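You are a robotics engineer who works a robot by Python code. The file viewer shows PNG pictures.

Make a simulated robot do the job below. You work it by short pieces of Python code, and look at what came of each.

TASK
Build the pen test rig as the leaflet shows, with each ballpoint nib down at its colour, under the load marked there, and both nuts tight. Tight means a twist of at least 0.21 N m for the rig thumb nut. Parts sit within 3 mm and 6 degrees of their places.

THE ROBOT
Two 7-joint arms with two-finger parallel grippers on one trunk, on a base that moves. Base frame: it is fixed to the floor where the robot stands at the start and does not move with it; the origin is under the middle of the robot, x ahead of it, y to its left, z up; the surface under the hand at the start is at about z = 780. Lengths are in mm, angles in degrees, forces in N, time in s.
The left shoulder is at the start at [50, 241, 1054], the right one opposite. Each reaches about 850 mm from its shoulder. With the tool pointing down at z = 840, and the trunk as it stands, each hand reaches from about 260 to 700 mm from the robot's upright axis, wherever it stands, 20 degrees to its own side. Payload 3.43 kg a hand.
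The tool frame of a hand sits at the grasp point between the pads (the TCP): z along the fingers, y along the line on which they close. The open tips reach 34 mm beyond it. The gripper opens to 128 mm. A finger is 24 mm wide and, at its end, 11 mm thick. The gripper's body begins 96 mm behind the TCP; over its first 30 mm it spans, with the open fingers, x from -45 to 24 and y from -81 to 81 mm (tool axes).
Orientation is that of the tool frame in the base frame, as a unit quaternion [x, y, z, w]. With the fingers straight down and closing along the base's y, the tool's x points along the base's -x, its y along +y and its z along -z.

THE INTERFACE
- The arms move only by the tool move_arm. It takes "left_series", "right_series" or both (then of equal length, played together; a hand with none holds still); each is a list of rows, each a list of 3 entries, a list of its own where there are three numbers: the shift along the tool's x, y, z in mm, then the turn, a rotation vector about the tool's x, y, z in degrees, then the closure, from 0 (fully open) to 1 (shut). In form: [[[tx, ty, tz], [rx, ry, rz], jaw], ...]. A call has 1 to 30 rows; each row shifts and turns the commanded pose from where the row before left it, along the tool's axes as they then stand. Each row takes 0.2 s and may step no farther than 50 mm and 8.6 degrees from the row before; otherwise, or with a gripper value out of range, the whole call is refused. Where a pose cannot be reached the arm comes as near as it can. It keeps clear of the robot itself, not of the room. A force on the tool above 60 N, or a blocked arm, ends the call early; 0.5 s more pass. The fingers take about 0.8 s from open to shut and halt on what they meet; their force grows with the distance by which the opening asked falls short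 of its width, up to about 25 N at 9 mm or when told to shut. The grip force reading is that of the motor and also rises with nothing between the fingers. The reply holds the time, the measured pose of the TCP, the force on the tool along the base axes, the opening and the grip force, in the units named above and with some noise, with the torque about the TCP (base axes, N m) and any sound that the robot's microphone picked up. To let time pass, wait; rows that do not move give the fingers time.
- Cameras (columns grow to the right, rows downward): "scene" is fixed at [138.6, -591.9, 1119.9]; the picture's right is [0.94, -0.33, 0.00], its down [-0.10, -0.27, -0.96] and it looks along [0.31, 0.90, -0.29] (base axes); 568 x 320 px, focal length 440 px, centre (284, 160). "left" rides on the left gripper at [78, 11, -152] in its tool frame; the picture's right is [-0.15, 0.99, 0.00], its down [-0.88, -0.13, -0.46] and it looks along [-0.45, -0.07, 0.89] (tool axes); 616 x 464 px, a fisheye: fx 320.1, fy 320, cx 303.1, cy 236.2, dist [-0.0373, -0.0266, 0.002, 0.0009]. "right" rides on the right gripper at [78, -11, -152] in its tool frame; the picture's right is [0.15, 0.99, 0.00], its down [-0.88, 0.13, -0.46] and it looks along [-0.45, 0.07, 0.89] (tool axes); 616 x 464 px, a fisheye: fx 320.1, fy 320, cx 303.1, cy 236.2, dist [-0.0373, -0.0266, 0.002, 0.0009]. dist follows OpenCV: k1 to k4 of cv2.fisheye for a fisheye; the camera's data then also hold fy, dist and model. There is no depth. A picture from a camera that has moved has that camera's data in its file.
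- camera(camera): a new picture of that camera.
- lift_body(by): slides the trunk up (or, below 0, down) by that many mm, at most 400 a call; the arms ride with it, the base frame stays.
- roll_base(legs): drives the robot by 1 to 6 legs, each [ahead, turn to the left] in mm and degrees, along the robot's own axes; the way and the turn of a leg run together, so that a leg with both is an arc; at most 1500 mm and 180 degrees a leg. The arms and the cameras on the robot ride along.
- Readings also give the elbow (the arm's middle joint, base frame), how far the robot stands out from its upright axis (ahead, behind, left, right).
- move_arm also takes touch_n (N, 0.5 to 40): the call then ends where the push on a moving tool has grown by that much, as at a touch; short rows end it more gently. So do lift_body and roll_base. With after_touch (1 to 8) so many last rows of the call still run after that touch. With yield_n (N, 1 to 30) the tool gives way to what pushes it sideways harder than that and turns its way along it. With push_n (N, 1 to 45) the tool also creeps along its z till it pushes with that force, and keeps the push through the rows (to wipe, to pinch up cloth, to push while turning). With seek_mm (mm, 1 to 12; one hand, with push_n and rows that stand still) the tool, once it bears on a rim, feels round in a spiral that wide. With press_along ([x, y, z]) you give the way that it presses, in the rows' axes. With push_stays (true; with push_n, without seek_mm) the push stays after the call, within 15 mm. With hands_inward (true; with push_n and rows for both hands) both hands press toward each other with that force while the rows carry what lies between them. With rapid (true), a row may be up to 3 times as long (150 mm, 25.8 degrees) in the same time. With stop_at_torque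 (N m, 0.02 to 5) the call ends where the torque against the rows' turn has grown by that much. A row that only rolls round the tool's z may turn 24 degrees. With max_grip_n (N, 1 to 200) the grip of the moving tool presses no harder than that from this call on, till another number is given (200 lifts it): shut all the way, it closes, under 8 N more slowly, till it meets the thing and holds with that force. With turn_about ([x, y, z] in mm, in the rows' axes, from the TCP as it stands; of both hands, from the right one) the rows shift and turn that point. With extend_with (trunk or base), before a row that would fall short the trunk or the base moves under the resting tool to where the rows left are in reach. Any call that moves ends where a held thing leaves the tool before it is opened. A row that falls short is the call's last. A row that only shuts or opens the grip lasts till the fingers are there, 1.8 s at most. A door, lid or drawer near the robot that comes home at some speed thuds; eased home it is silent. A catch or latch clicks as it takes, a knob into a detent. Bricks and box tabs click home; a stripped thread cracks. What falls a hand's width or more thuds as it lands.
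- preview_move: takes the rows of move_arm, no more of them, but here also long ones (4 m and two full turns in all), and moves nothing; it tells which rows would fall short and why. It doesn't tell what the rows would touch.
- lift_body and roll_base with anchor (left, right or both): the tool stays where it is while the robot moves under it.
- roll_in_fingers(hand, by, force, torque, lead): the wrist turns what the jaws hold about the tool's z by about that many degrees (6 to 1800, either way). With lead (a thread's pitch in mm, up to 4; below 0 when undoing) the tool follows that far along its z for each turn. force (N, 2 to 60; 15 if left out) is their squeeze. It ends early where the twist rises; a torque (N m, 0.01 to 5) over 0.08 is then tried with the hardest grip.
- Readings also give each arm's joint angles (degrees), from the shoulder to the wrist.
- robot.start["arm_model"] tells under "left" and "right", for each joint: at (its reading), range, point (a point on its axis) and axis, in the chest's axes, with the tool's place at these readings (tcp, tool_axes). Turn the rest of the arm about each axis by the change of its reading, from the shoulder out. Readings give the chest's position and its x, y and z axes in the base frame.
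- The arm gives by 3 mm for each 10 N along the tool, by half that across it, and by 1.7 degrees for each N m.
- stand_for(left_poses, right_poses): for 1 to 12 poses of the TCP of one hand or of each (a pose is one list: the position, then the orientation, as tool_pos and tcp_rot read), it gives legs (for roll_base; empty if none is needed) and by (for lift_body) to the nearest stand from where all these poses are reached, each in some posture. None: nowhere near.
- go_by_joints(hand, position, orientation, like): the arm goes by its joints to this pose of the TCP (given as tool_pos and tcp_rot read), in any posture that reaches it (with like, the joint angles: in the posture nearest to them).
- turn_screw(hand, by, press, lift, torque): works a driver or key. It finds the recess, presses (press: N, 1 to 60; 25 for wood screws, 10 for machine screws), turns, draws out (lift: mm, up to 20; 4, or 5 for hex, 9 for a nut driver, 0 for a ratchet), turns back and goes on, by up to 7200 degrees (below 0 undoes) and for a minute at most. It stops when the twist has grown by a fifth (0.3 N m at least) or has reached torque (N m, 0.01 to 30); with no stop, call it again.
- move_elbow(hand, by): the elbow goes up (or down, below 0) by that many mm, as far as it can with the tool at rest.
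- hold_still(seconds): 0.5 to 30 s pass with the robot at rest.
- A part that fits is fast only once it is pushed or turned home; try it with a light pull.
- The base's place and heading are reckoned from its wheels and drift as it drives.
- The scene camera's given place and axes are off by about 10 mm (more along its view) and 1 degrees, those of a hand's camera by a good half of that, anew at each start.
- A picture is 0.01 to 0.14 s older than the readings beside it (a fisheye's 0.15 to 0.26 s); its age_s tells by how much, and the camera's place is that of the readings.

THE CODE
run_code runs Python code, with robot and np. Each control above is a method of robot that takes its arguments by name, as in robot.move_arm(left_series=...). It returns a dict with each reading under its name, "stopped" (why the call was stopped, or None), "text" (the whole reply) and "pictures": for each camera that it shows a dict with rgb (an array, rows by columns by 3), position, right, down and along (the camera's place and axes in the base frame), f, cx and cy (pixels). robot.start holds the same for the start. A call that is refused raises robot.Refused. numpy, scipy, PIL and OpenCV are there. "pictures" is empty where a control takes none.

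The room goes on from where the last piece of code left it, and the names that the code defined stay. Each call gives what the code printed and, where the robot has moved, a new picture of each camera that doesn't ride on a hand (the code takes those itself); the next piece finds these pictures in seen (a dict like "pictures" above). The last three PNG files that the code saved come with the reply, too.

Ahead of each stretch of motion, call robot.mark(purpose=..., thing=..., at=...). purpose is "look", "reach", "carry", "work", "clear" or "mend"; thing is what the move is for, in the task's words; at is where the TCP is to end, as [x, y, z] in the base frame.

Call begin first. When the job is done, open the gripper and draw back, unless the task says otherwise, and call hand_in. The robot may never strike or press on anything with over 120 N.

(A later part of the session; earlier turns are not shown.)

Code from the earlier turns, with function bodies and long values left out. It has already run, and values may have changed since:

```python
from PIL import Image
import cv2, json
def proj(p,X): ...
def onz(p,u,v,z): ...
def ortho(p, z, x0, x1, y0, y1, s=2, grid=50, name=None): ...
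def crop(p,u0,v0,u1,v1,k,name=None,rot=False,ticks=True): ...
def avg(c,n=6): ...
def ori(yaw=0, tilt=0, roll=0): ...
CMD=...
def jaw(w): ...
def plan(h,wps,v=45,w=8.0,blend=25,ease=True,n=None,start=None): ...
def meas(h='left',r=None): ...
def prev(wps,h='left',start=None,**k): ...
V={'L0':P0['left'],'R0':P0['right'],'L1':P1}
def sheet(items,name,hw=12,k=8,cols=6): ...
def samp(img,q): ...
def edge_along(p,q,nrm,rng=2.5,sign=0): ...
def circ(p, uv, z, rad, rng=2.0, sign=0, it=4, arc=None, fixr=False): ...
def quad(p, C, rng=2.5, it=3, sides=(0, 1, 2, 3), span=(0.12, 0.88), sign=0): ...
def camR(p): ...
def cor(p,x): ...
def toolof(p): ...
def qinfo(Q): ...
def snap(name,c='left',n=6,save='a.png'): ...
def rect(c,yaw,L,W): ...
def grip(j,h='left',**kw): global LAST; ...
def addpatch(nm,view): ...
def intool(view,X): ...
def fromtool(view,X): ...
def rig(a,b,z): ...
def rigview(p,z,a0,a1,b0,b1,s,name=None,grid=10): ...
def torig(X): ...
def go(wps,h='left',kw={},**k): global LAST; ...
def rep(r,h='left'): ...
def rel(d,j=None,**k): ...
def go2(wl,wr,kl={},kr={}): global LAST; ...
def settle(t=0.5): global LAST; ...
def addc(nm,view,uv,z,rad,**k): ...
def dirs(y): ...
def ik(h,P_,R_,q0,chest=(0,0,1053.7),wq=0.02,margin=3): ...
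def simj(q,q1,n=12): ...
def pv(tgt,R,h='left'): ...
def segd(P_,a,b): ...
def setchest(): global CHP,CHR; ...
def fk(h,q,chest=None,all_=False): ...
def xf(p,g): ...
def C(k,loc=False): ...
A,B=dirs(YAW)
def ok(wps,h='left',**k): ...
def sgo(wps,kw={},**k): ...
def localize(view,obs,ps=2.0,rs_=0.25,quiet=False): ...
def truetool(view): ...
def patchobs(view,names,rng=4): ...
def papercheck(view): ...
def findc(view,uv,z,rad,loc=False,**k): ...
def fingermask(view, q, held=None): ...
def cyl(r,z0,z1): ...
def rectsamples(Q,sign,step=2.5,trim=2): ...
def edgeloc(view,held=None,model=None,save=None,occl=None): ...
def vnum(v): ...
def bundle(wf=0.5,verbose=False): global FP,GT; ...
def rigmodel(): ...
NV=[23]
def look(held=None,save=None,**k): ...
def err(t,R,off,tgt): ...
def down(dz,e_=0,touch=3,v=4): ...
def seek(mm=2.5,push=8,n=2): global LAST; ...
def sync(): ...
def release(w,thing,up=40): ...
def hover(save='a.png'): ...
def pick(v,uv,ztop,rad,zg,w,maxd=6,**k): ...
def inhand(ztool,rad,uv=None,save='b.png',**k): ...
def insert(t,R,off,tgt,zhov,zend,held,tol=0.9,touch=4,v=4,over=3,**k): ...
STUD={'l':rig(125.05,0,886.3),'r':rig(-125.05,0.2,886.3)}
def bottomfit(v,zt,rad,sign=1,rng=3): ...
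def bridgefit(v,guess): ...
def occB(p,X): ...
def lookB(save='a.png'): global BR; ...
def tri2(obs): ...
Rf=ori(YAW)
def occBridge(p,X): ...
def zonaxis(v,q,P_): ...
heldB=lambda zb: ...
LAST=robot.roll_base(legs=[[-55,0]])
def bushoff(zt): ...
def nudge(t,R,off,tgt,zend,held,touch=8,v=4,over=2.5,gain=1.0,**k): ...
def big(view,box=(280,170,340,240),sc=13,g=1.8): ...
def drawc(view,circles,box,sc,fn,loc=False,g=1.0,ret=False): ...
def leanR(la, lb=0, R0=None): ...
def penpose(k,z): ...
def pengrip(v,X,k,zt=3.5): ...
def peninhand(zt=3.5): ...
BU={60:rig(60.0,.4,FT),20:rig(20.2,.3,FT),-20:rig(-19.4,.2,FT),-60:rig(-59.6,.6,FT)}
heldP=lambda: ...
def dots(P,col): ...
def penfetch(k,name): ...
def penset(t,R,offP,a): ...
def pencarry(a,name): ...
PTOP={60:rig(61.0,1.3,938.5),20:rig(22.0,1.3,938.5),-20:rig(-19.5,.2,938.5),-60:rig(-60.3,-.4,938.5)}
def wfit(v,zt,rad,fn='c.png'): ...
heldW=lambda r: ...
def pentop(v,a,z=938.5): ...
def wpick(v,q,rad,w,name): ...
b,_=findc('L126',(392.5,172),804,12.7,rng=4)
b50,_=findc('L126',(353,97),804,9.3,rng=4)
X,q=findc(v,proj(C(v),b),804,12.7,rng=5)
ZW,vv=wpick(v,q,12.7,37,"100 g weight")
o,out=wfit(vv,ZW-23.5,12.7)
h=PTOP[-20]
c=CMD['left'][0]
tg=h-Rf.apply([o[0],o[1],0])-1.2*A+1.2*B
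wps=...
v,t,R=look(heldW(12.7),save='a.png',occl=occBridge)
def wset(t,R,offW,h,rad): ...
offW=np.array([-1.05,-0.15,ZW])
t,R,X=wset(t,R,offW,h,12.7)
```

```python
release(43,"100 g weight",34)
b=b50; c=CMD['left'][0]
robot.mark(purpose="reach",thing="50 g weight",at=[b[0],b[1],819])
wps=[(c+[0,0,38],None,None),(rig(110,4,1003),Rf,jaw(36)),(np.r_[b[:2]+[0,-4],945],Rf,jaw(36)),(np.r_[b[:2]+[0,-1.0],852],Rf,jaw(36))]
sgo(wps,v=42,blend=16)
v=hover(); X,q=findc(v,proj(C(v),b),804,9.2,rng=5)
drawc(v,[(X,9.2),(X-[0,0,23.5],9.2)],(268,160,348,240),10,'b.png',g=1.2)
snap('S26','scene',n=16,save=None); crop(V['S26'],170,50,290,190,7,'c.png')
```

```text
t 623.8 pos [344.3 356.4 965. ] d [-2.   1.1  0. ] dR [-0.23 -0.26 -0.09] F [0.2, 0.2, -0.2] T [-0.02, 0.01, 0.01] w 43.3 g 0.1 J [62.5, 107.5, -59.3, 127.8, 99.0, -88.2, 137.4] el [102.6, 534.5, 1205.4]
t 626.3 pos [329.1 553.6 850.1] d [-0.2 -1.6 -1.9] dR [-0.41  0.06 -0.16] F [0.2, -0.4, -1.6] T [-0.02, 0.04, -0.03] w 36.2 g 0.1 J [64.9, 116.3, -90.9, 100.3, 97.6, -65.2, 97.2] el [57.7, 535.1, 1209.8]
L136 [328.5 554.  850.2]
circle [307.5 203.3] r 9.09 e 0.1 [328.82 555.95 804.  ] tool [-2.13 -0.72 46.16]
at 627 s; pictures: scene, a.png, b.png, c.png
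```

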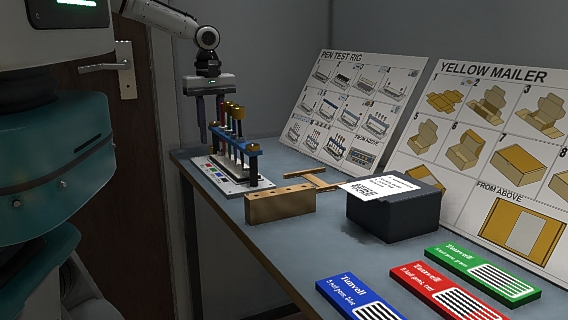

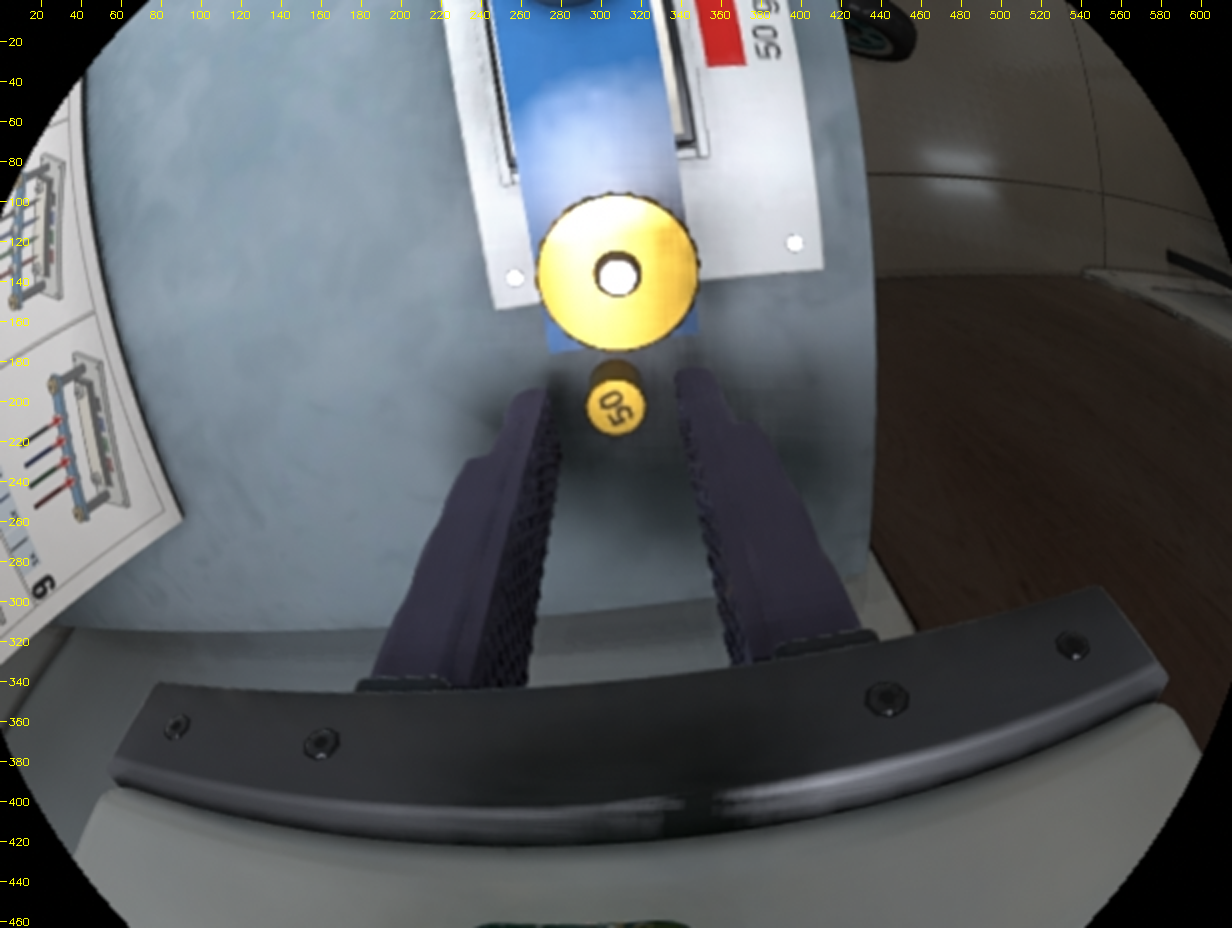

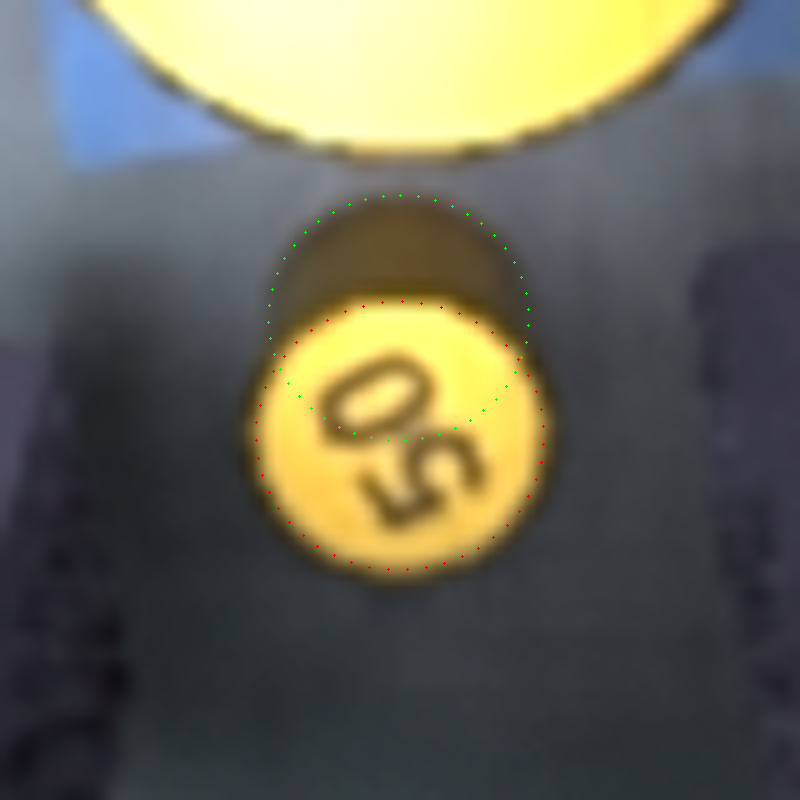

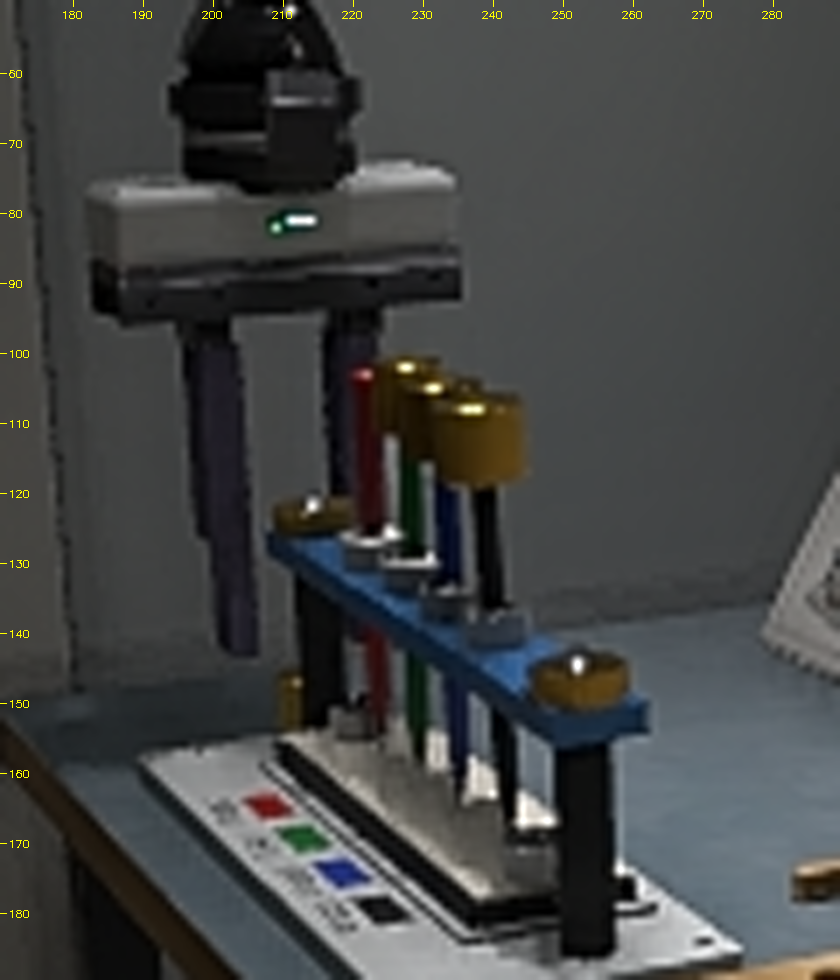

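```python
CMD['left'][0]=CMD['left'][0]
ZW,vv=wpick(v,q,9.15,30,"50 g weight")
o,out=wfit(vv,ZW-23.5,9.15)
h=PTOP[60]; c=CMD['left'][0]; tg=h-Rf.apply([o[0],o[1],0])-0.3*A+1.0*B
robot.mark(purpose="carry",thing="50 g weight",at=[tg[0],tg[1],h[2]+ZW-12])
wps=[(np.r_[c[:2],945],None),(rig(135,6,998),None),(np.r_[(tg+14*A)[:2],998],None),(np.r_[tg[:2],h[2]+ZW+8],None)]
sgo(wps,v=40,blend=20)
v,t,R=look(heldW(9.2),save='a.png',occl=occBridge)
o2,out=wfit(v,ZW-23.5,9.15,'b.png')
e_,X=err(t,R,np.r_[o[:2],ZW],h)
```

```text
circle [307.5 203.3] r 9.08 e 0.1 [328.82 555.95 804.  ] tool [-2.13 -0.72 46.16]
offset [0.3 2.  0. ]
t 628.0 pos [328.9 556.9 818.9] d [-0.8 -0.3 -1.6] dR [-0.41  0.06 -0.16] F [-1.2, 0.3, 0.1] T [-0.02, 0.02, -0.02] w 29.8 g 0.0 J [63.8, 113.0, -96.4, 97.6, 97.5, -58.6, 96.8] el [70.1, 537.8, 1210.7]
t 628.7 pos [329.  556.9 818.7] d [-0.7 -0.3 -1.8] dR [-0.41  0.06 -0.16] F [-0.9, -0.8, -1.0] T [0.01, -0.03, -0.04] w 18.2 g 25.1 J [63.8, 113.0, -96.4, 97.6, 97.5, -58.6, 96.8] el [70.1, 537.8, 1210.7]
zg 818.3277961959535 818.7
  [ 0.93 -0.06 14.72] 0.12
  [ 0.74 -0.08 14.72] 0.08
  [-0.05 -1.4  38.21] 0.32
t 631.4 pos [337.5 437.8 983.6] d [ 0.8 -1.1 -1.9] dR [-0.25  0.07 -0.09] F [0.8, -0.1, 0.0] T [0.02, 0.0, 0.0] w 18.0 g 25.0 J [63.0, 117.8, -62.1, 119.1, 102.8, -87.1, 118.9] el [50.8, 533.6, 1230.2]
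loc L138 n 224 med 0.12 dv [ 1.12  0.95  0.05 -0.06  0.06  0.04] tool in rig [ 62.33   1.28 985.61] tilt [-0.35 -0.18]
  [ 0.84 -0.14 14.72] 0.22
  [ 0.58 -0.12 14.72] 0.08
  [ 1.39 -0.26 38.22] 0.2
  part at [ 61.25   1.23 947.41] err a,b 0.05 0.07
at 632 s; pictures: scene, c.png, a.png, b.png
```

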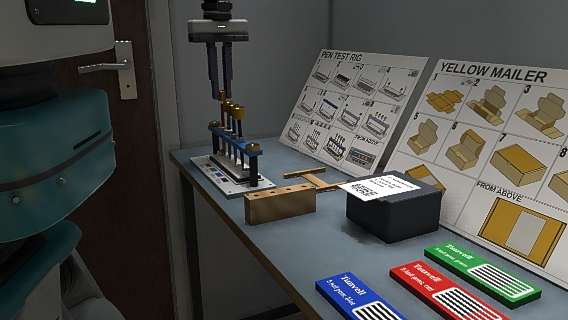

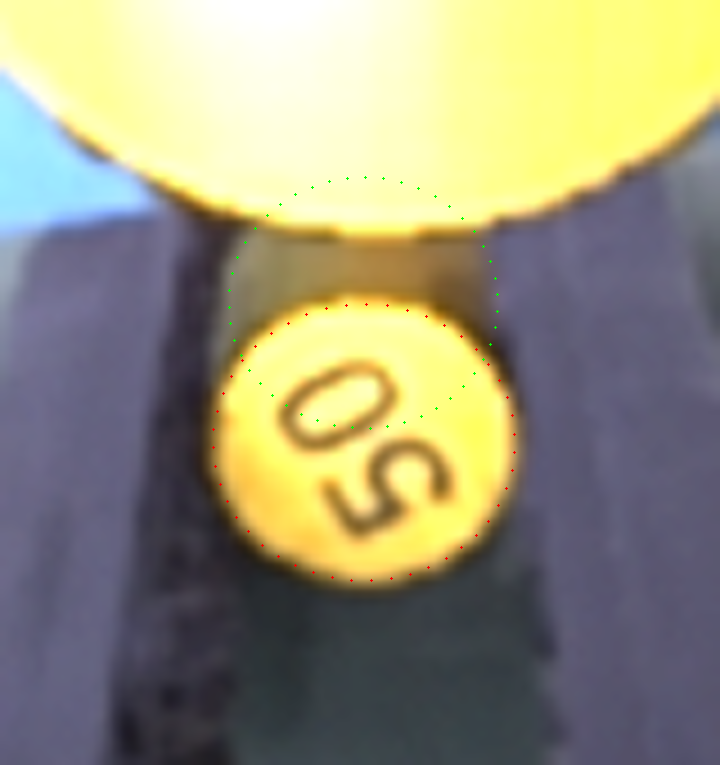

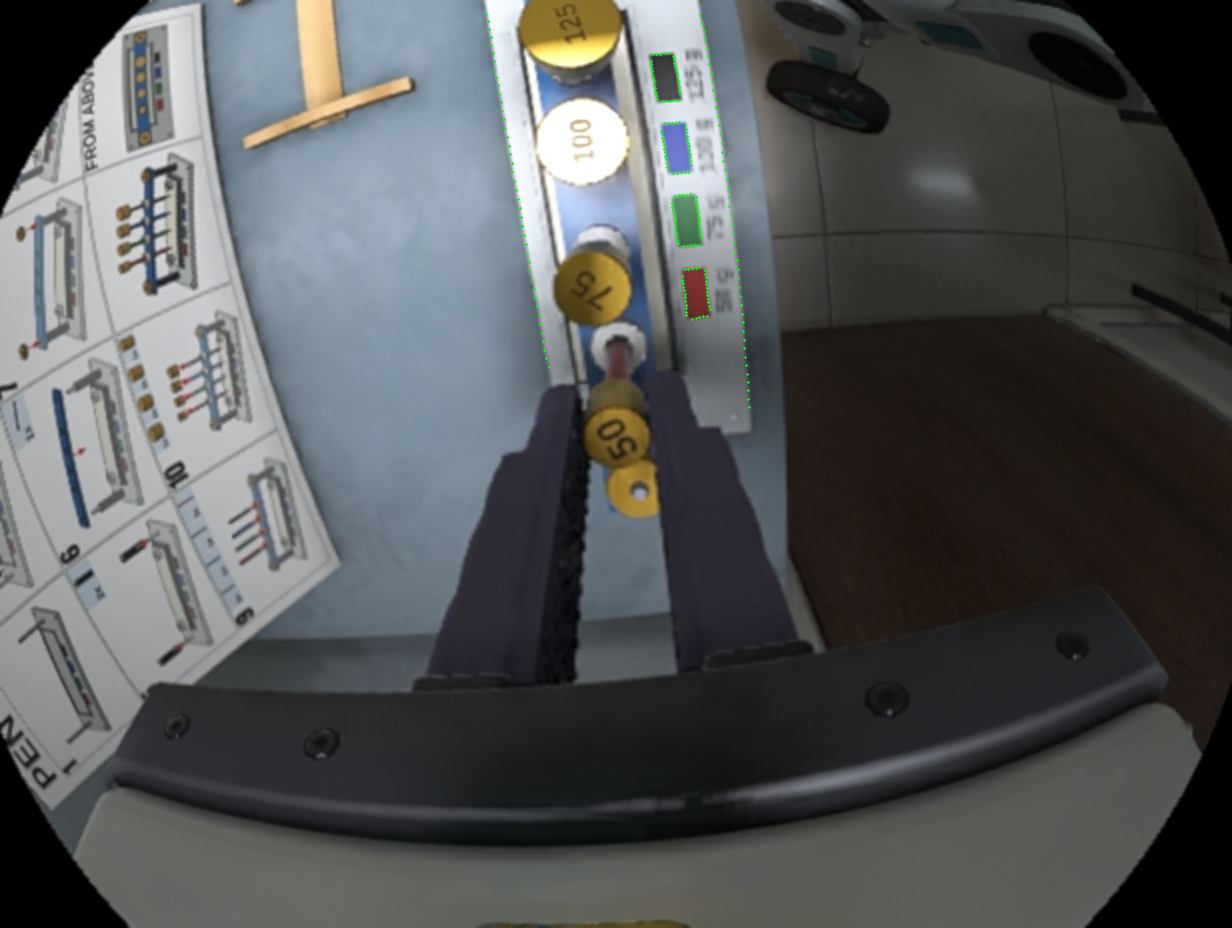

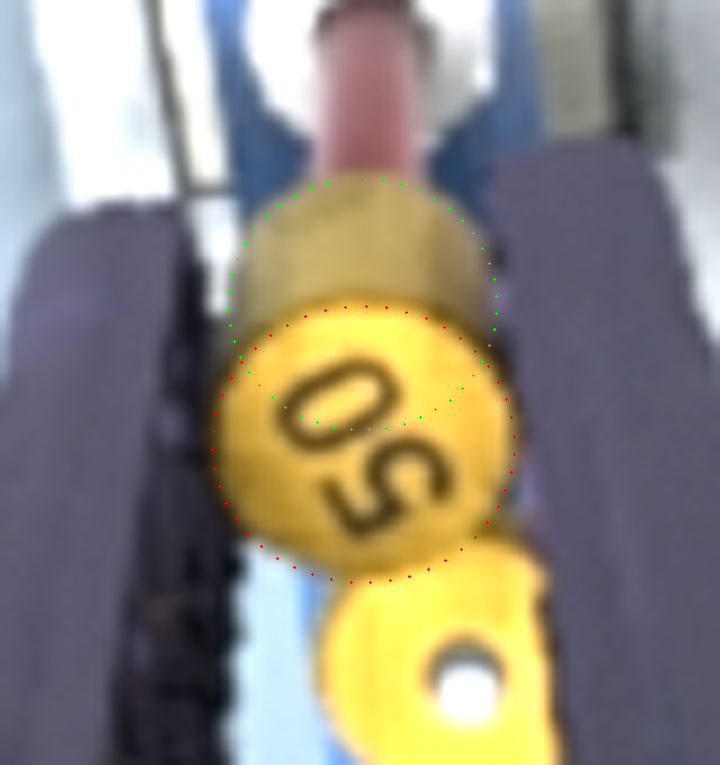

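```python
WR={-60:14.1,-20:12.7,20:11.1,60:9.15}
def wtops(v,As,z=950.5):
    p=C(v,True); out={}
    for a in As:
        best=None
        for da,db in ((0,0),(2,0),(-2,0),(0,2),(0,-2)):
            try:
                q_,r_,e_=circ(p,proj(p,rig(a+.3+da,.4+db,z)),z,WR[a],rng=3.5,it=5)
                if best is None or e_+abs(r_-WR[a])*.2<best[0]: best=(e_+abs(r_-WR[a])*.2,q_,r_,e_)
            except Exception as ex: pass
        _,q_,r_,e_=best; X=onz(p,*q_,z); out[a]=(p,*q_); print(v,a,torig(X).round(2),'r',round(r_,2),'e',round(e_,2))
    return out
OB={}
OB[v]=wtops(v,(-20,20)); OB['L135']=wtops('L135',(-60,20)); OB['L133']=wtops('L133',(-60,20))
offW=np.array([0.9,-0.1,ZW]); e_,X=err(t,R,offW,h)
down(X[2]-h[2]+17,0,touch=3.5,v=3.5)
v,t,R=look(heldW(9.2),save='a.png',occl=occBridge); e_,X=err(t,R,offW,h); print(LAST['left_mean force'])
OB[v]=wtops(v,(-20,20))
```

```text
L138 -20 [-19.82  -1.03 950.5 ] r 12.47 e 0.17
L138 20 [1.741e+01 7.200e-01 9.505e+02] r 11.07 e 0.37
L135 -60 [-55.92  -3.15 950.5 ] r 14.2 e 0.24
L135 20 [ 23.24   2.7  950.5 ] r 11.1 e 0.25
L133 -60 [-55.98  -3.09 950.5 ] r 14.02 e 0.23
L133 20 [ 23.05   2.77 950.5 ] r 11.07 e 0.25
  part at [ 61.19   1.26 947.41] err a,b 0.11 0.04
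t 634.1 pos [335.7 440.8 963.6] d [-1.   1.9  0. ] dR [-0.41  0.06 -0.16] F [0.6, -0.4, 0.5] T [0.01, 0.02, 0.0] w 18.0 g 25.2 J [62.1, 118.2, -65.7, 119.5, 101.2, -83.1, 118.4] el [54.3, 533.4, 1228.3]
  | stopped in row 8 (left hand): the force on the tool changed by as much as was asked; the commanded pose now lies on the row's line, as far along as the tool got
loc L139 n 220 med 0.13 dv [ 1.27  0.87 -0.48  0.01  0.03  0.  ] tool in rig [6.5420e+01 5.9000e-01 9.6505e+02] tilt [-0.44 -0.17]
  part at [6.4220e+01 5.8000e-01 9.2685e+02] err a,b -2.92 0.72
[0.43, 0.1, 0.14]
L139 -20 [-19.54  -1.05 950.5 ] r 12.42 e 0.13
L139 20 [ 21.02   1.42 950.5 ] r 11.25 e 0.36
at 635 s; pictures: scene, a.png
```

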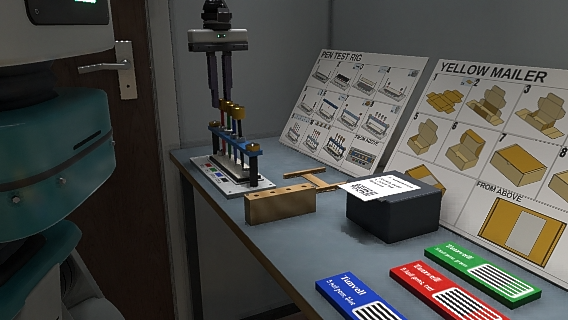

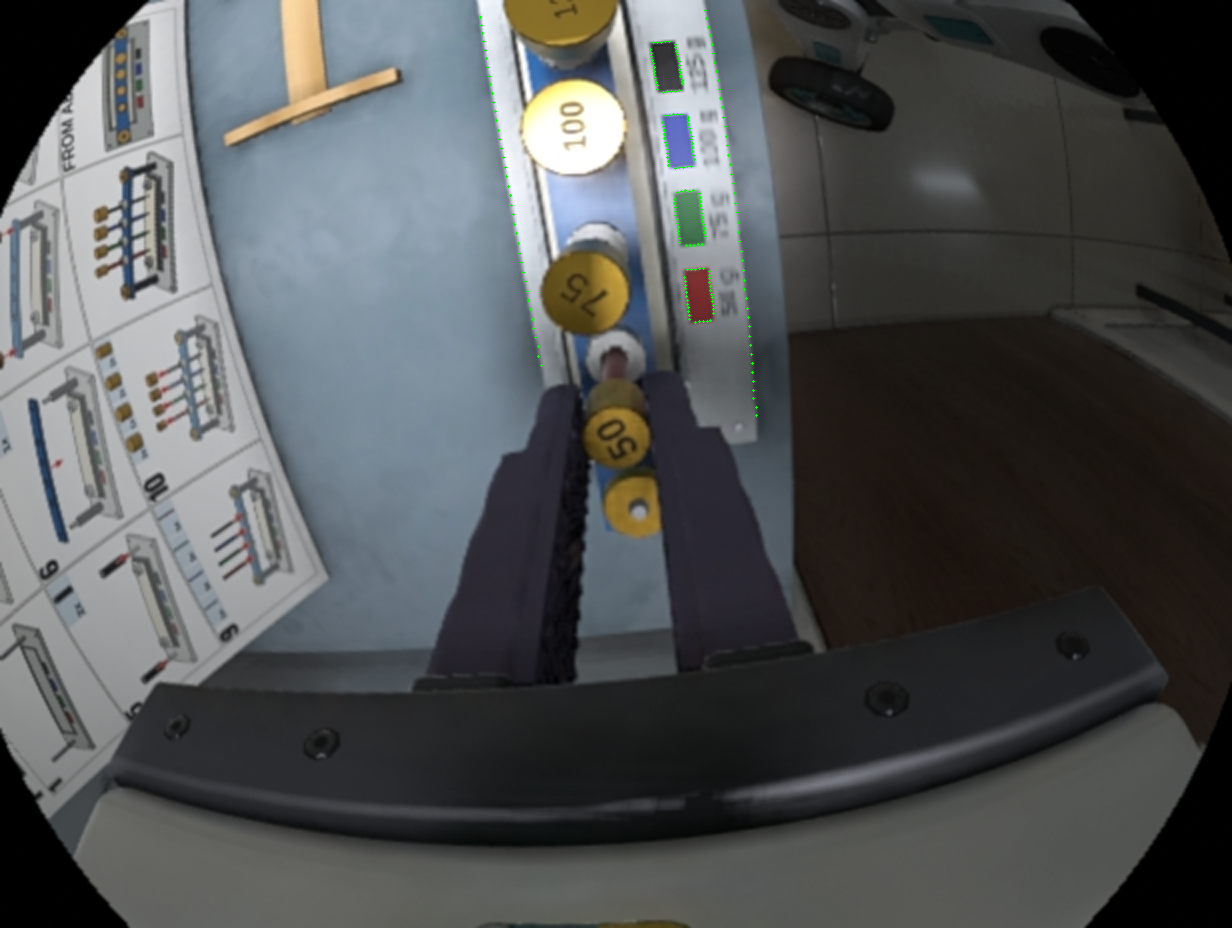

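```python
from scipy.optimize import least_squares
def silfit(views,a,x0,rad):
    # fit the weight's top circle (a,b,z) over several views by edge search
    x=np.array(x0,float); ang=np.radians(np.arange(0,360,6.))
    for it in range(5):
        data=[]
        for k in views:
            p=C(k,True); U=np.cos(ang)[:,None]*A+np.sin(ang)[:,None]*B; X=rig(*x[:3])+rad*U; q=proj(p,X); n=proj(p,X+.1*U)-q
            Tn=proj(p,X+.1*np.cross([0,0,1.],U))-q; N=np.stack([Tn[:,1],-Tn[:,0]],1); N/=np.linalg.norm(N,axis=1)[:,None]; N*=np.sign((n*N).sum(1))[:,None]
            e_,g=edge_along(p,q,N,2.5 if it<2 else 1.5,0); kk=(g>4)&(q[:,1]>3); data.append((p,U[kk],e_[kk],N[kk]))
        f=lambda y: np.concatenate([((proj(p,rig(*y[:3])+y[3]*U)-e_)*N).sum(1) for p,U,e_,N in data]+[[(y[3]-rad)*10]])
        s_=least_squares(f,np.r_[x[:3],rad],loss='cauchy',f_scale=.4); x=s_.x
    print(a,views,x.round(2),np.median(np.abs(s_.fun)).round(2)); return x
x125=silfit(['L133','L134','L135','L138','L139'],-60,[-56,-3,950.5],14.15)
x75=silfit(['L133','L134','L135','L138','L139'],20,[22.5,2.5,950.5],11.2)
x100=silfit(['L138','L139'],-20,[-19.7,-1,950.5],12.65)
ims=[]
for k in ('L135','L138'):
    ims.append(drawc(k,[(rig(*x125[:3]),14.15),(rig(*x75[:3]),11.2),(rig(*x100[:3]),12.65),(BU[-60],10.85),(BU[20],10.85),(BU[60],10.85)],(255,0,355,310),4,None,loc=True,g=1.2,ret=True))
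Image.fromarray(np.hstack(ims)).save('a.png')
ps=snap('S27','scene',n=30,save=None); p=C('S27')
x0,y0,x1,y1=205,90,265,180; sc=12
im=cv2.resize(np.clip(p['rgb'][y0:y1,x0:x1].astype(float)*1.5,0,255).astype(np.uint8),None,fx=sc,fy=sc,interpolation=cv2.INTER_CUBIC).copy(); im0=im.copy()
for a in (60,20,-20,-60): dots([rig(a+.3,.4,z) for z in np.arange(806,951,6)],(255,255,0))
Image.fromarray(np.hstack([im0,im])).save('b.png')
```

```text
-60 ['L133', 'L134', 'L135', 'L138', 'L139'] [-56.17  -3.11 951.26  14.08] 0.33
20 ['L133', 'L134', 'L135', 'L138', 'L139'] [ 23.5    2.94 949.93  11.07] 0.35
-20 ['L138', 'L139'] [-2.026e+01 -7.100e-01  9.428e+02  1.301e+01] 0.14
at 635 s; pictures: a.png, b.png
```

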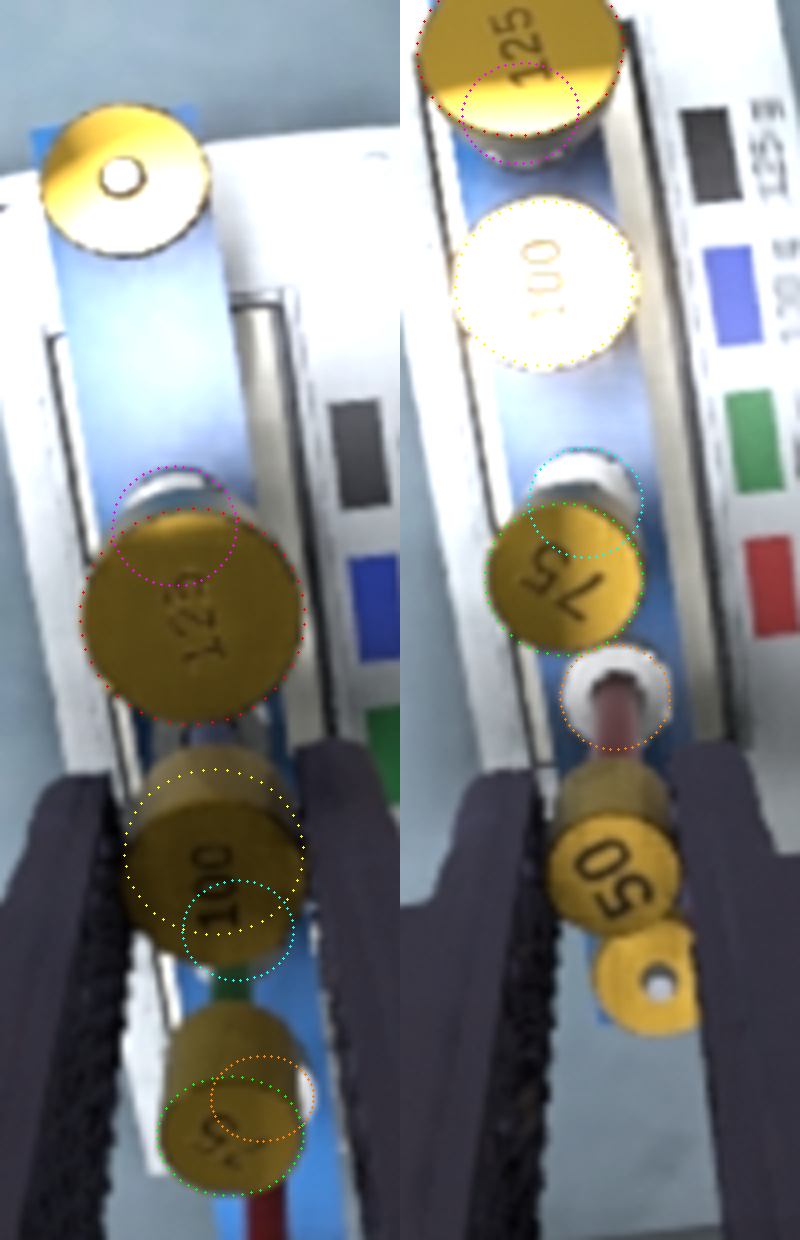

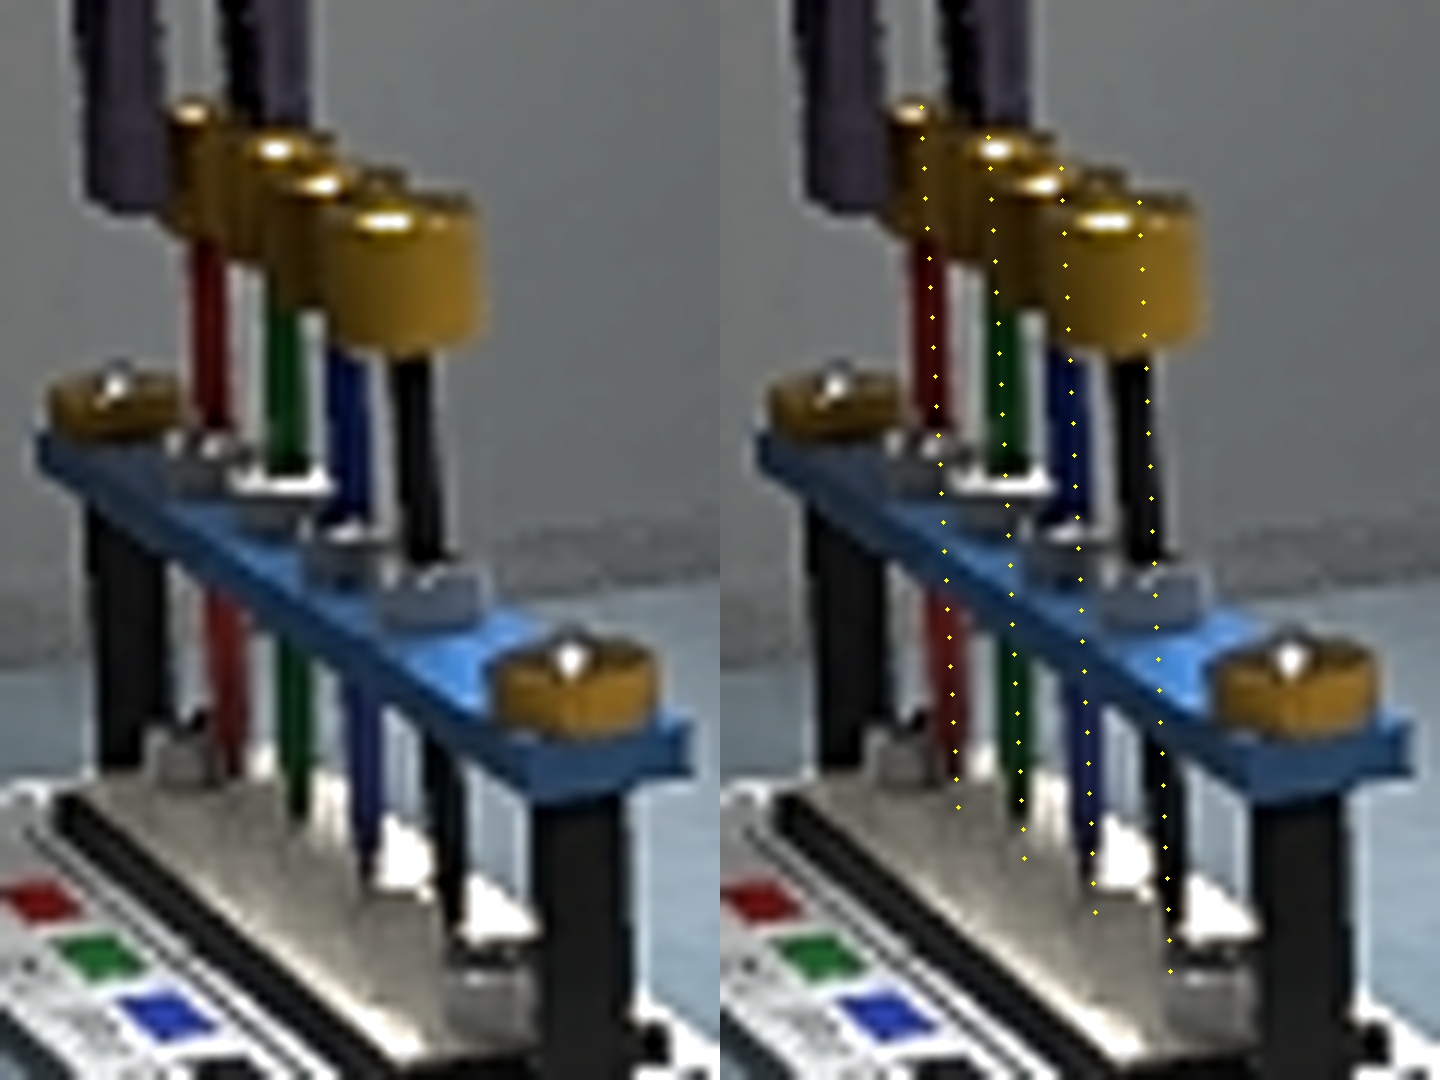

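```python
def circfit(views,x0,rad,sign=0,fixz=False,rng=2.0,arc=None):
    x=np.r_[x0,rad].astype(float); ang=np.radians(np.arange(0,360,6.) if arc is None else np.arange(arc[0],arc[1],4.))
    for it in range(5):
        data=[]
        for k in views:
            p=C(k,True); U=np.cos(ang)[:,None]*A+np.sin(ang)[:,None]*B; X=rig(*x[:3])+x[3]*U; q=proj(p,X); n=proj(p,X+.1*U)-q
            Tn=proj(p,X+.1*np.cross([0,0,1.],U))-q; N=np.stack([Tn[:,1],-Tn[:,0]],1); N/=np.linalg.norm(N,axis=1)[:,None]; N*=np.sign((n*N).sum(1))[:,None]
            e_,g=edge_along(p,q,N,rng if it<2 else 1.25,sign); kk=(g>4)&(q[:,1]>3); data.append((p,U[kk],e_[kk],N[kk]))
        f=lambda y: np.concatenate([((proj(p,rig(*y[:3])+y[3]*U)-e_)*N).sum(1) for p,U,e_,N in data]+[[(y[3]-rad)*.3,(y[2]-x0[2])*(50 if fixz else .05)]])
        s_=least_squares(f,x,loss='cauchy',f_scale=.4,x_scale=1); x=s_.x
    print(views,x.round(2),np.median(np.abs(s_.fun)).round(2)); return x
for vs in (['L110'],['L105'],['L106'],['L103'],['L109'],['L114'],['L122'],['L110','L105','L106','L103','L109','L114','L122']): circfit(vs,[125,0,883],15.5,fixz=len(vs)==1)
for vs in (['L128'],['L129'],['L130'],['L133'],['L135'],['L128','L129','L130','L133','L135']): circfit(vs,[-125,0,883],15.5,fixz=len(vs)==1)
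print(torig(STUD[1]) if isinstance(STUD,dict) and 1 in STUD else STUD)
```

```text
['L110'] [1.2488e+02 2.7000e-01 8.8300e+02 1.4040e+01] 0.1
['L105'] [1.2492e+02 2.5000e-01 8.8300e+02 1.4090e+01] 0.08
['L106'] [1.2493e+02 2.3000e-01 8.8300e+02 1.4060e+01] 0.1
['L103'] [1.2501e+02 1.5000e-01 8.8300e+02 1.4140e+01] 0.11
['L109'] [1.2483e+02 3.0000e-01 8.8300e+02 1.4100e+01] 0.1
['L114'] [1.2496e+02 1.3000e-01 8.8300e+02 1.4160e+01] 0.07
['L122'] [1.2494e+02 2.1000e-01 8.8300e+02 1.4070e+01] 0.11
['L110', 'L105', 'L106', 'L103', 'L109', 'L114', 'L122'] [1.2493e+02 2.2000e-01 8.8271e+02 1.4090e+01] 0.1
['L128'] [-1.2483e+02 -1.3000e-01  8.8300e+02  1.4120e+01] 0.17
['L129'] [-1.2484e+02 -6.0000e-02  8.8300e+02  1.4210e+01] 0.16
['L130'] [-1.2483e+02 -5.0000e-02  8.8300e+02  1.4160e+01] 0.15
['L133'] [-1.2451e+02 -1.4000e-01  8.8300e+02  1.4070e+01] 0.1
['L135'] [-1.2448e+02 -5.0000e-02  8.8300e+02  1.4120e+01] 0.1
['L128', 'L129', 'L130', 'L133', 'L135'] [-124.79   -0.    881.09   14.25] 0.15
{'l': array([326.58377361, 501.35846496, 886.3       ]), 'r': array([358.21464057, 253.26667095, 886.3       ])}
at 635 s; pictures: none, as the robot has not moved
```

```python
NOM={a:rig(a+.1,.1,939) for a in (60,20,-20,-60)}
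def wnow(rad,offW,a):
    v,t,R=look(heldW(rad),occl=occBridge); X=t+R.apply(offW-[0,0,12]); d=X-NOM[a]; print('  weight rel',round(d@A,2),round(d@B,2),'z bottom',round((t+R.apply(offW))[2],1),'F',LAST['left_mean force']); return v,t,R,np.array([d@A,d@B])
robot.mark(purpose="work",thing="50 g weight",at=list(CMD['left'][0]-5.8*A))
rel(-5.3*A-0.7*B,n=4,ease=False)
v,t,R,d=wnow(9.2,offW,60)
drawc(v,[(BU[60],10.85),(BU[60],4.7)],(270,150,350,250),8,'a.png',loc=True,g=1.2)
```

```text
t 635.9 pos [336.  434.  963.9] d [-0.7  0.4  0.3] dR [-0.41  0.06 -0.16] F [0.0, 0.1, -0.6] T [-0.01, 0.01, -0.02] w 18.0 g 25.0 J [62.0, 117.8, -65.2, 120.3, 101.1, -83.2, 119.5] el [54.5, 532.8, 1229.3]
loc L140 n 220 med 0.13 dv [ 1.62  0.28 -0.56 -0.05  0.06 -0.01] tool in rig [6.0010e+01 4.0000e-02 9.6506e+02] tilt [-0.43 -0.19]
  weight rel -1.19 -0.05 z bottom 926.9 F [-0.16, -0.3, 0.27]
at 636 s; pictures: scene, a.png
```

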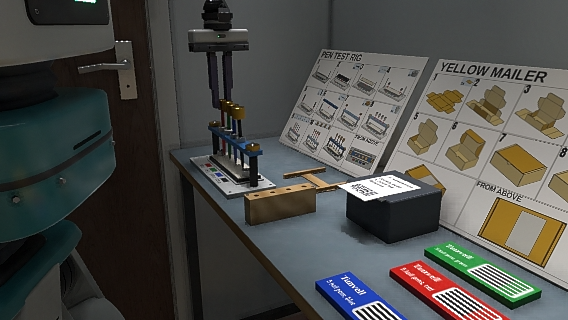

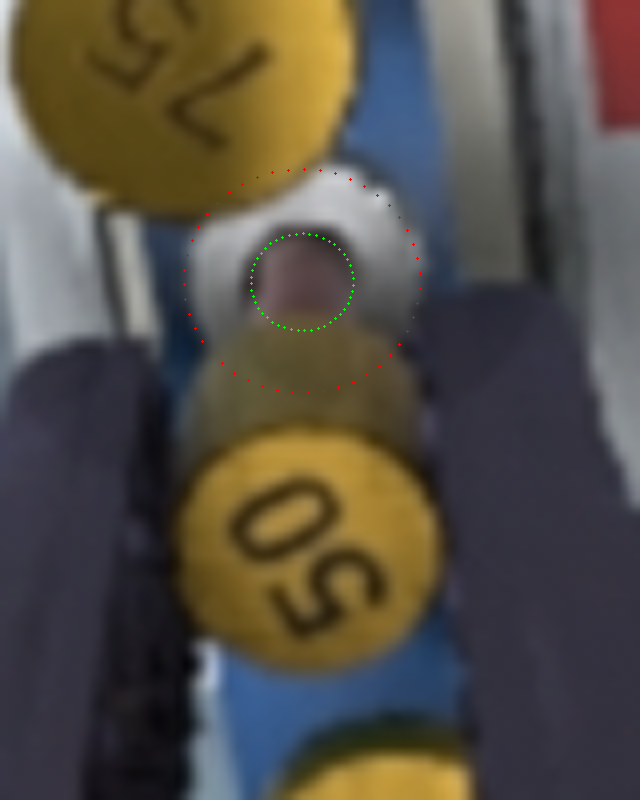

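```python
rel(-0.9*A,n=2,ease=False)
v,t,R,d=wnow(9.2,offW,60)
def wfree(a,x0=None,z=950.5,g=1.2):
    v='L%d'%NV[0]; NV[0]+=1; settle(1.0); snap(v,save=None); t,R=edgeloc(v,held=heldW(WR[a]+6),occl=occBridge)
    p=C(v,True); best=None; c0=x0 if x0 is not None else (a,0)
    for da,db in ((0,0),(2,0),(-2,0),(0,2),(0,-2),(4,0),(-4,0),(3,3),(3,-3),(-3,3),(-3,-3)):
        try:
            q_,r_,e_=circ(p,proj(p,rig(c0[0]+da,c0[1]+db,z)),z,WR[a],rng=3,it=5)
            if best is None or e_+abs(r_-WR[a])*.3<best[0]: best=(e_+abs(r_-WR[a])*.3,q_,r_,e_)
        except Exception: pass
    X=onz(p,*best[1],z); d=X-NOM[a]; print(v,'free weight',a,'rel',round(d@A,2),round(d@B,2),'r',round(best[2],2),'e',round(best[3],2))
    drawc(v,[(X,WR[a]),(rig(a+.1,.1,z),WR[a]),(BU[a],10.85)],(262,150,358,260),8,'b.png',loc=True,g=g); return v,t,R,X
if -2.9<d[0]<-1.5:
    release(32,"50 g weight",34)
    v,t,R,X=wfree(60)
```

```text
t 637.1 pos [337.5 433.2 965.1] d [0.7 0.5 1.5] dR [-0.25  0.07 -0.25] F [-0.3, -0.2, 0.0] T [0.02, 0.0, 0.0] w 18.0 g 25.1 J [61.9, 117.7, -65.1, 120.5, 101.1, -83.2, 119.8] el [54.4, 532.4, 1230.4]
loc L141 n 219 med 0.14 dv [ 0.81  2.05 -1.49 -0.02  0.04 -0.  ] tool in rig [ 5.8500e+01 -1.8000e-01  9.6511e+02] tilt [-0.42 -0.15]
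  weight rel -2.69 -0.25 z bottom 926.9 F [-0.16, 0.45, 0.14]
t 638.4 pos [337.4 433.1 965.1] d [0.6 0.4 1.5] dR [-0.41  0.06 -0.16] F [-0.3, -0.9, 0.4] T [0.05, 0.02, -0.02] w 32.2 g 0.0 J [61.9, 117.7, -65.1, 120.5, 101.1, -83.2, 119.8] el [54.4, 532.4, 1230.4]
loc L142 n 216 med 0.14 dv [ 0.88  2.   -1.58 -0.03  0.04 -0.02] tool in rig [ 5.8470e+01 -2.5000e-01  9.6519e+02] tilt [-0.4  -0.14]
L142 free weight 60 rel -1.93 1.8 r 9.13 e 0.2
at 639 s; pictures: scene, b.png
```

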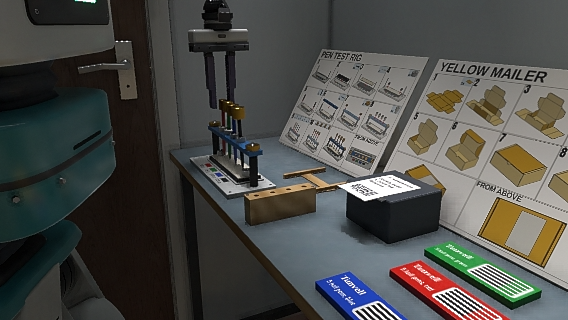

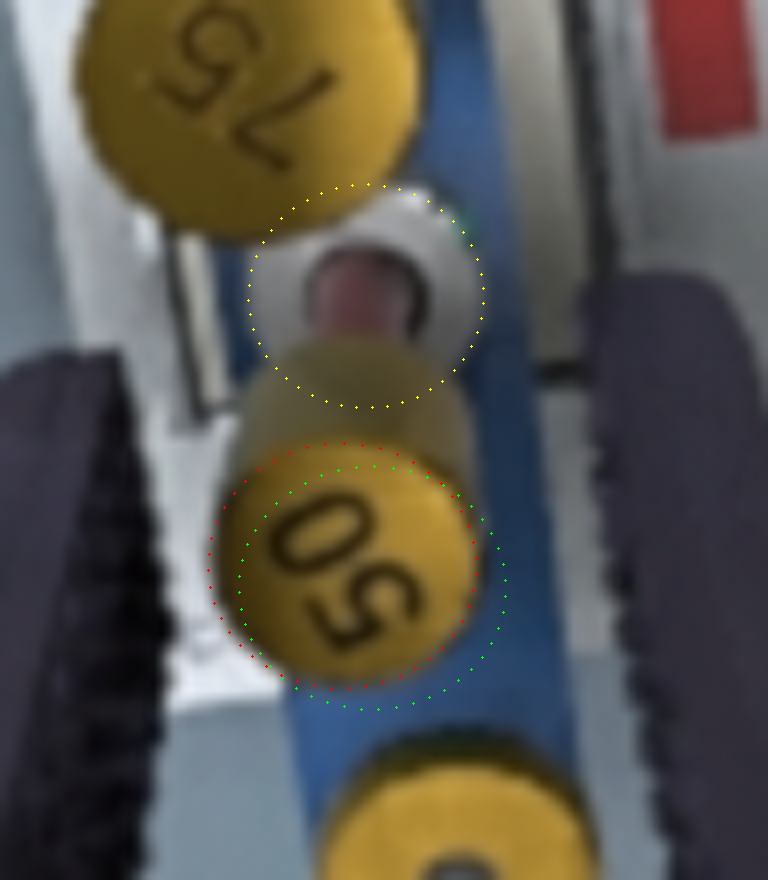

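```python
tg=rig(23.3,2.7,965.1); d=tg-t; d[2]=0; c=CMD['left'][0]
robot.mark(purpose="mend",thing="75 g weight",at=list(c+d))
go([(c-8*A+0.6*B,None,jaw(40)),(c+d,None,jaw(38))],v=9,blend=4)
v,t,R,X=wfree(20,(23,2.5))
print('in tool',R.inv().apply(X-t).round(2))
```

```text
t 641.1 pos [342.6 399.6 963.5] d [-1.6  1.4 -0.1] dR [-0.25  0.07 -0.09] F [0.9, -0.4, 0.5] T [-0.02, 0.02, -0.03] w 38.1 g 0.1 J [60.7, 113.4, -61.6, 123.6, 100.2, -84.7, 127.6] el [75.8, 533.2, 1222.2]
loc L143 n 193 med 0.13 dv [ 0.65  1.51 -0.63  0.01  0.03 -0.01] tool in rig [ 23.46   2.63 964.94] tilt [-0.38 -0.22]
L143 free weight 20 rel 6.53 1.59 r 11.35 e 0.27
in tool [-3.27  0.88 14.42]
at 642 s; pictures: scene, b.png
```

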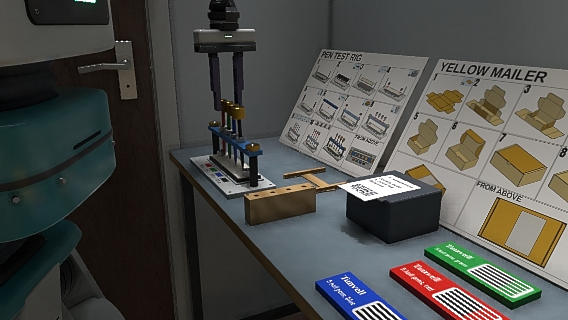

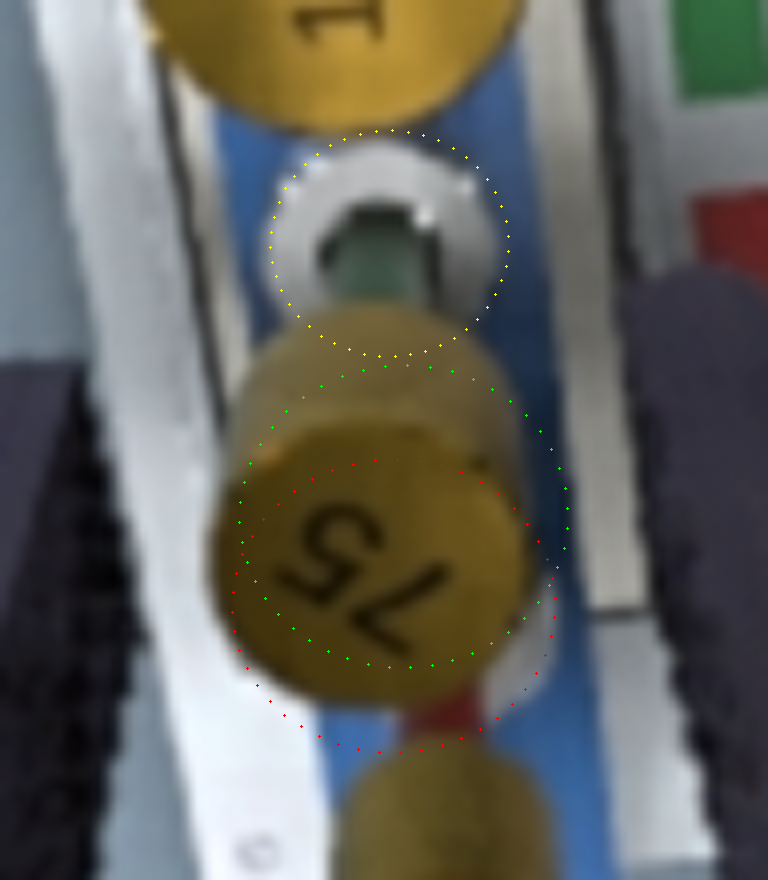

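```python
def brassfit(v,a,x0,z=950.5,fn='b.png',show=True,arcs=None):
    p=C(v,True); im=p['rgb'].astype(np.float32); br=cv2.GaussianBlur((im[...,0]-im[...,2])/(im.sum(2)+30),(0,0),.6); gr=cv2.GaussianBlur(im.mean(2),(0,0),.6)
    rad=WR[a]; cam=torig(p['position']); a0=np.arctan2(x0[1]-cam[1],x0[0]-cam[0])
    # top face: search by brass contrast on its far half, by brightness on its near half
    ang=a0+np.radians(np.arange(-100,101,5.)); U=np.cos(ang)[:,None]*A+np.sin(ang)[:,None]*B
    ang2=a0+np.radians(np.arange(125,236,5.)); U2=np.cos(ang2)[:,None]*A+np.sin(ang2)[:,None]*B
    best=[]
    for da in np.arange(-3,3.01,.2):
        for db in np.arange(-3,3.01,.2):
            c_=rig(x0[0]+da,x0[1]+db,z); q1,q2=proj(p,c_+(rad-.5)*U),proj(p,c_+(rad+.5)*U); q3,q4=proj(p,c_+(rad-.5)*U2),proj(p,c_+(rad+.5)*U2)
            s1=np.clip(samp(br,q1)-samp(br,q2),-.05,.12).sum()
            g1,g2=samp(gr,q1),samp(gr,q2); s3=np.clip(np.abs(g1-g2)/(g1+g2+20),0,.12).sum()*.5
            g1,g2=samp(gr,q3),samp(gr,q4); s2=np.clip(np.abs(g1-g2)/(g1+g2+20),0,.12).sum()*.7
            best.append((s1+s2+s3,x0[0]+da,x0[1]+db))
    best.sort(reverse=True); x=np.mean([b_[1:] for b_ in best[:5]],0); X=rig(*x,z); d=X-NOM[a]
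    print(v,'weight',a,'rel',round(d@A,2),round(d@B,2),'=',round(np.hypot(d@A,d@B),2))
    if show:
        u=proj(p,X); x0_,y0_=int(np.clip(u[0]-45,0,526)),int(np.clip(u[1]-60,0,364))
        im=drawc(v,[(X,rad),(rig(a+.1,.1,z),rad)],(x0_,y0_,x0_+90,y0_+100),6,fn,loc=True,g=1.3,ret=True)
        if fn: Image.fromarray(im).save(fn)
        return X,im
    return X,None
X,im1=brassfit(v,20,(23.5,2.9),fn=None); _,im2=brassfit('L142',60,(58.2,1.6),fn=None)
o=R.inv().apply(X-t); print('in tool',o.round(2))
assert abs(o[1])<1.2 and abs(o[0])<2
grip(1.0,max_grip_n=7)
v,t,R=look(heldW(11.2),occl=occBridge); X,im3=brassfit(v,20,torig(X)[:2],fn=None)
Image.fromarray(np.hstack([im2,im1,im3])).save('a.png')
```

```text
L143 weight 20 rel 3.32 2.44 = 4.12
L142 weight 60 rel -2.14 1.58 = 2.66
in tool [-0.06  0.03 14.44]
t 643.7 pos [342.7 399.8 963.5] d [-1.5  1.6 -0.1] dR [-0.32 -0.02 -0.09] F [0.0, -0.5, 0.3] T [0.0, -0.03, -0.01] w 22.5 g 6.3 J [60.7, 113.4, -61.7, 123.6, 100.3, -84.6, 127.6] el [75.8, 533.2, 1222.2]
loc L144 n 199 med 0.12 dv [ 0.76  1.43 -0.71 -0.01  0.02 -0.03] tool in rig [ 23.4    2.51 965.  ] tilt [-0.36 -0.21]
L144 weight 20 rel 3.08 2.32 = 3.86
at 644 s; pictures: scene, a.png
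```

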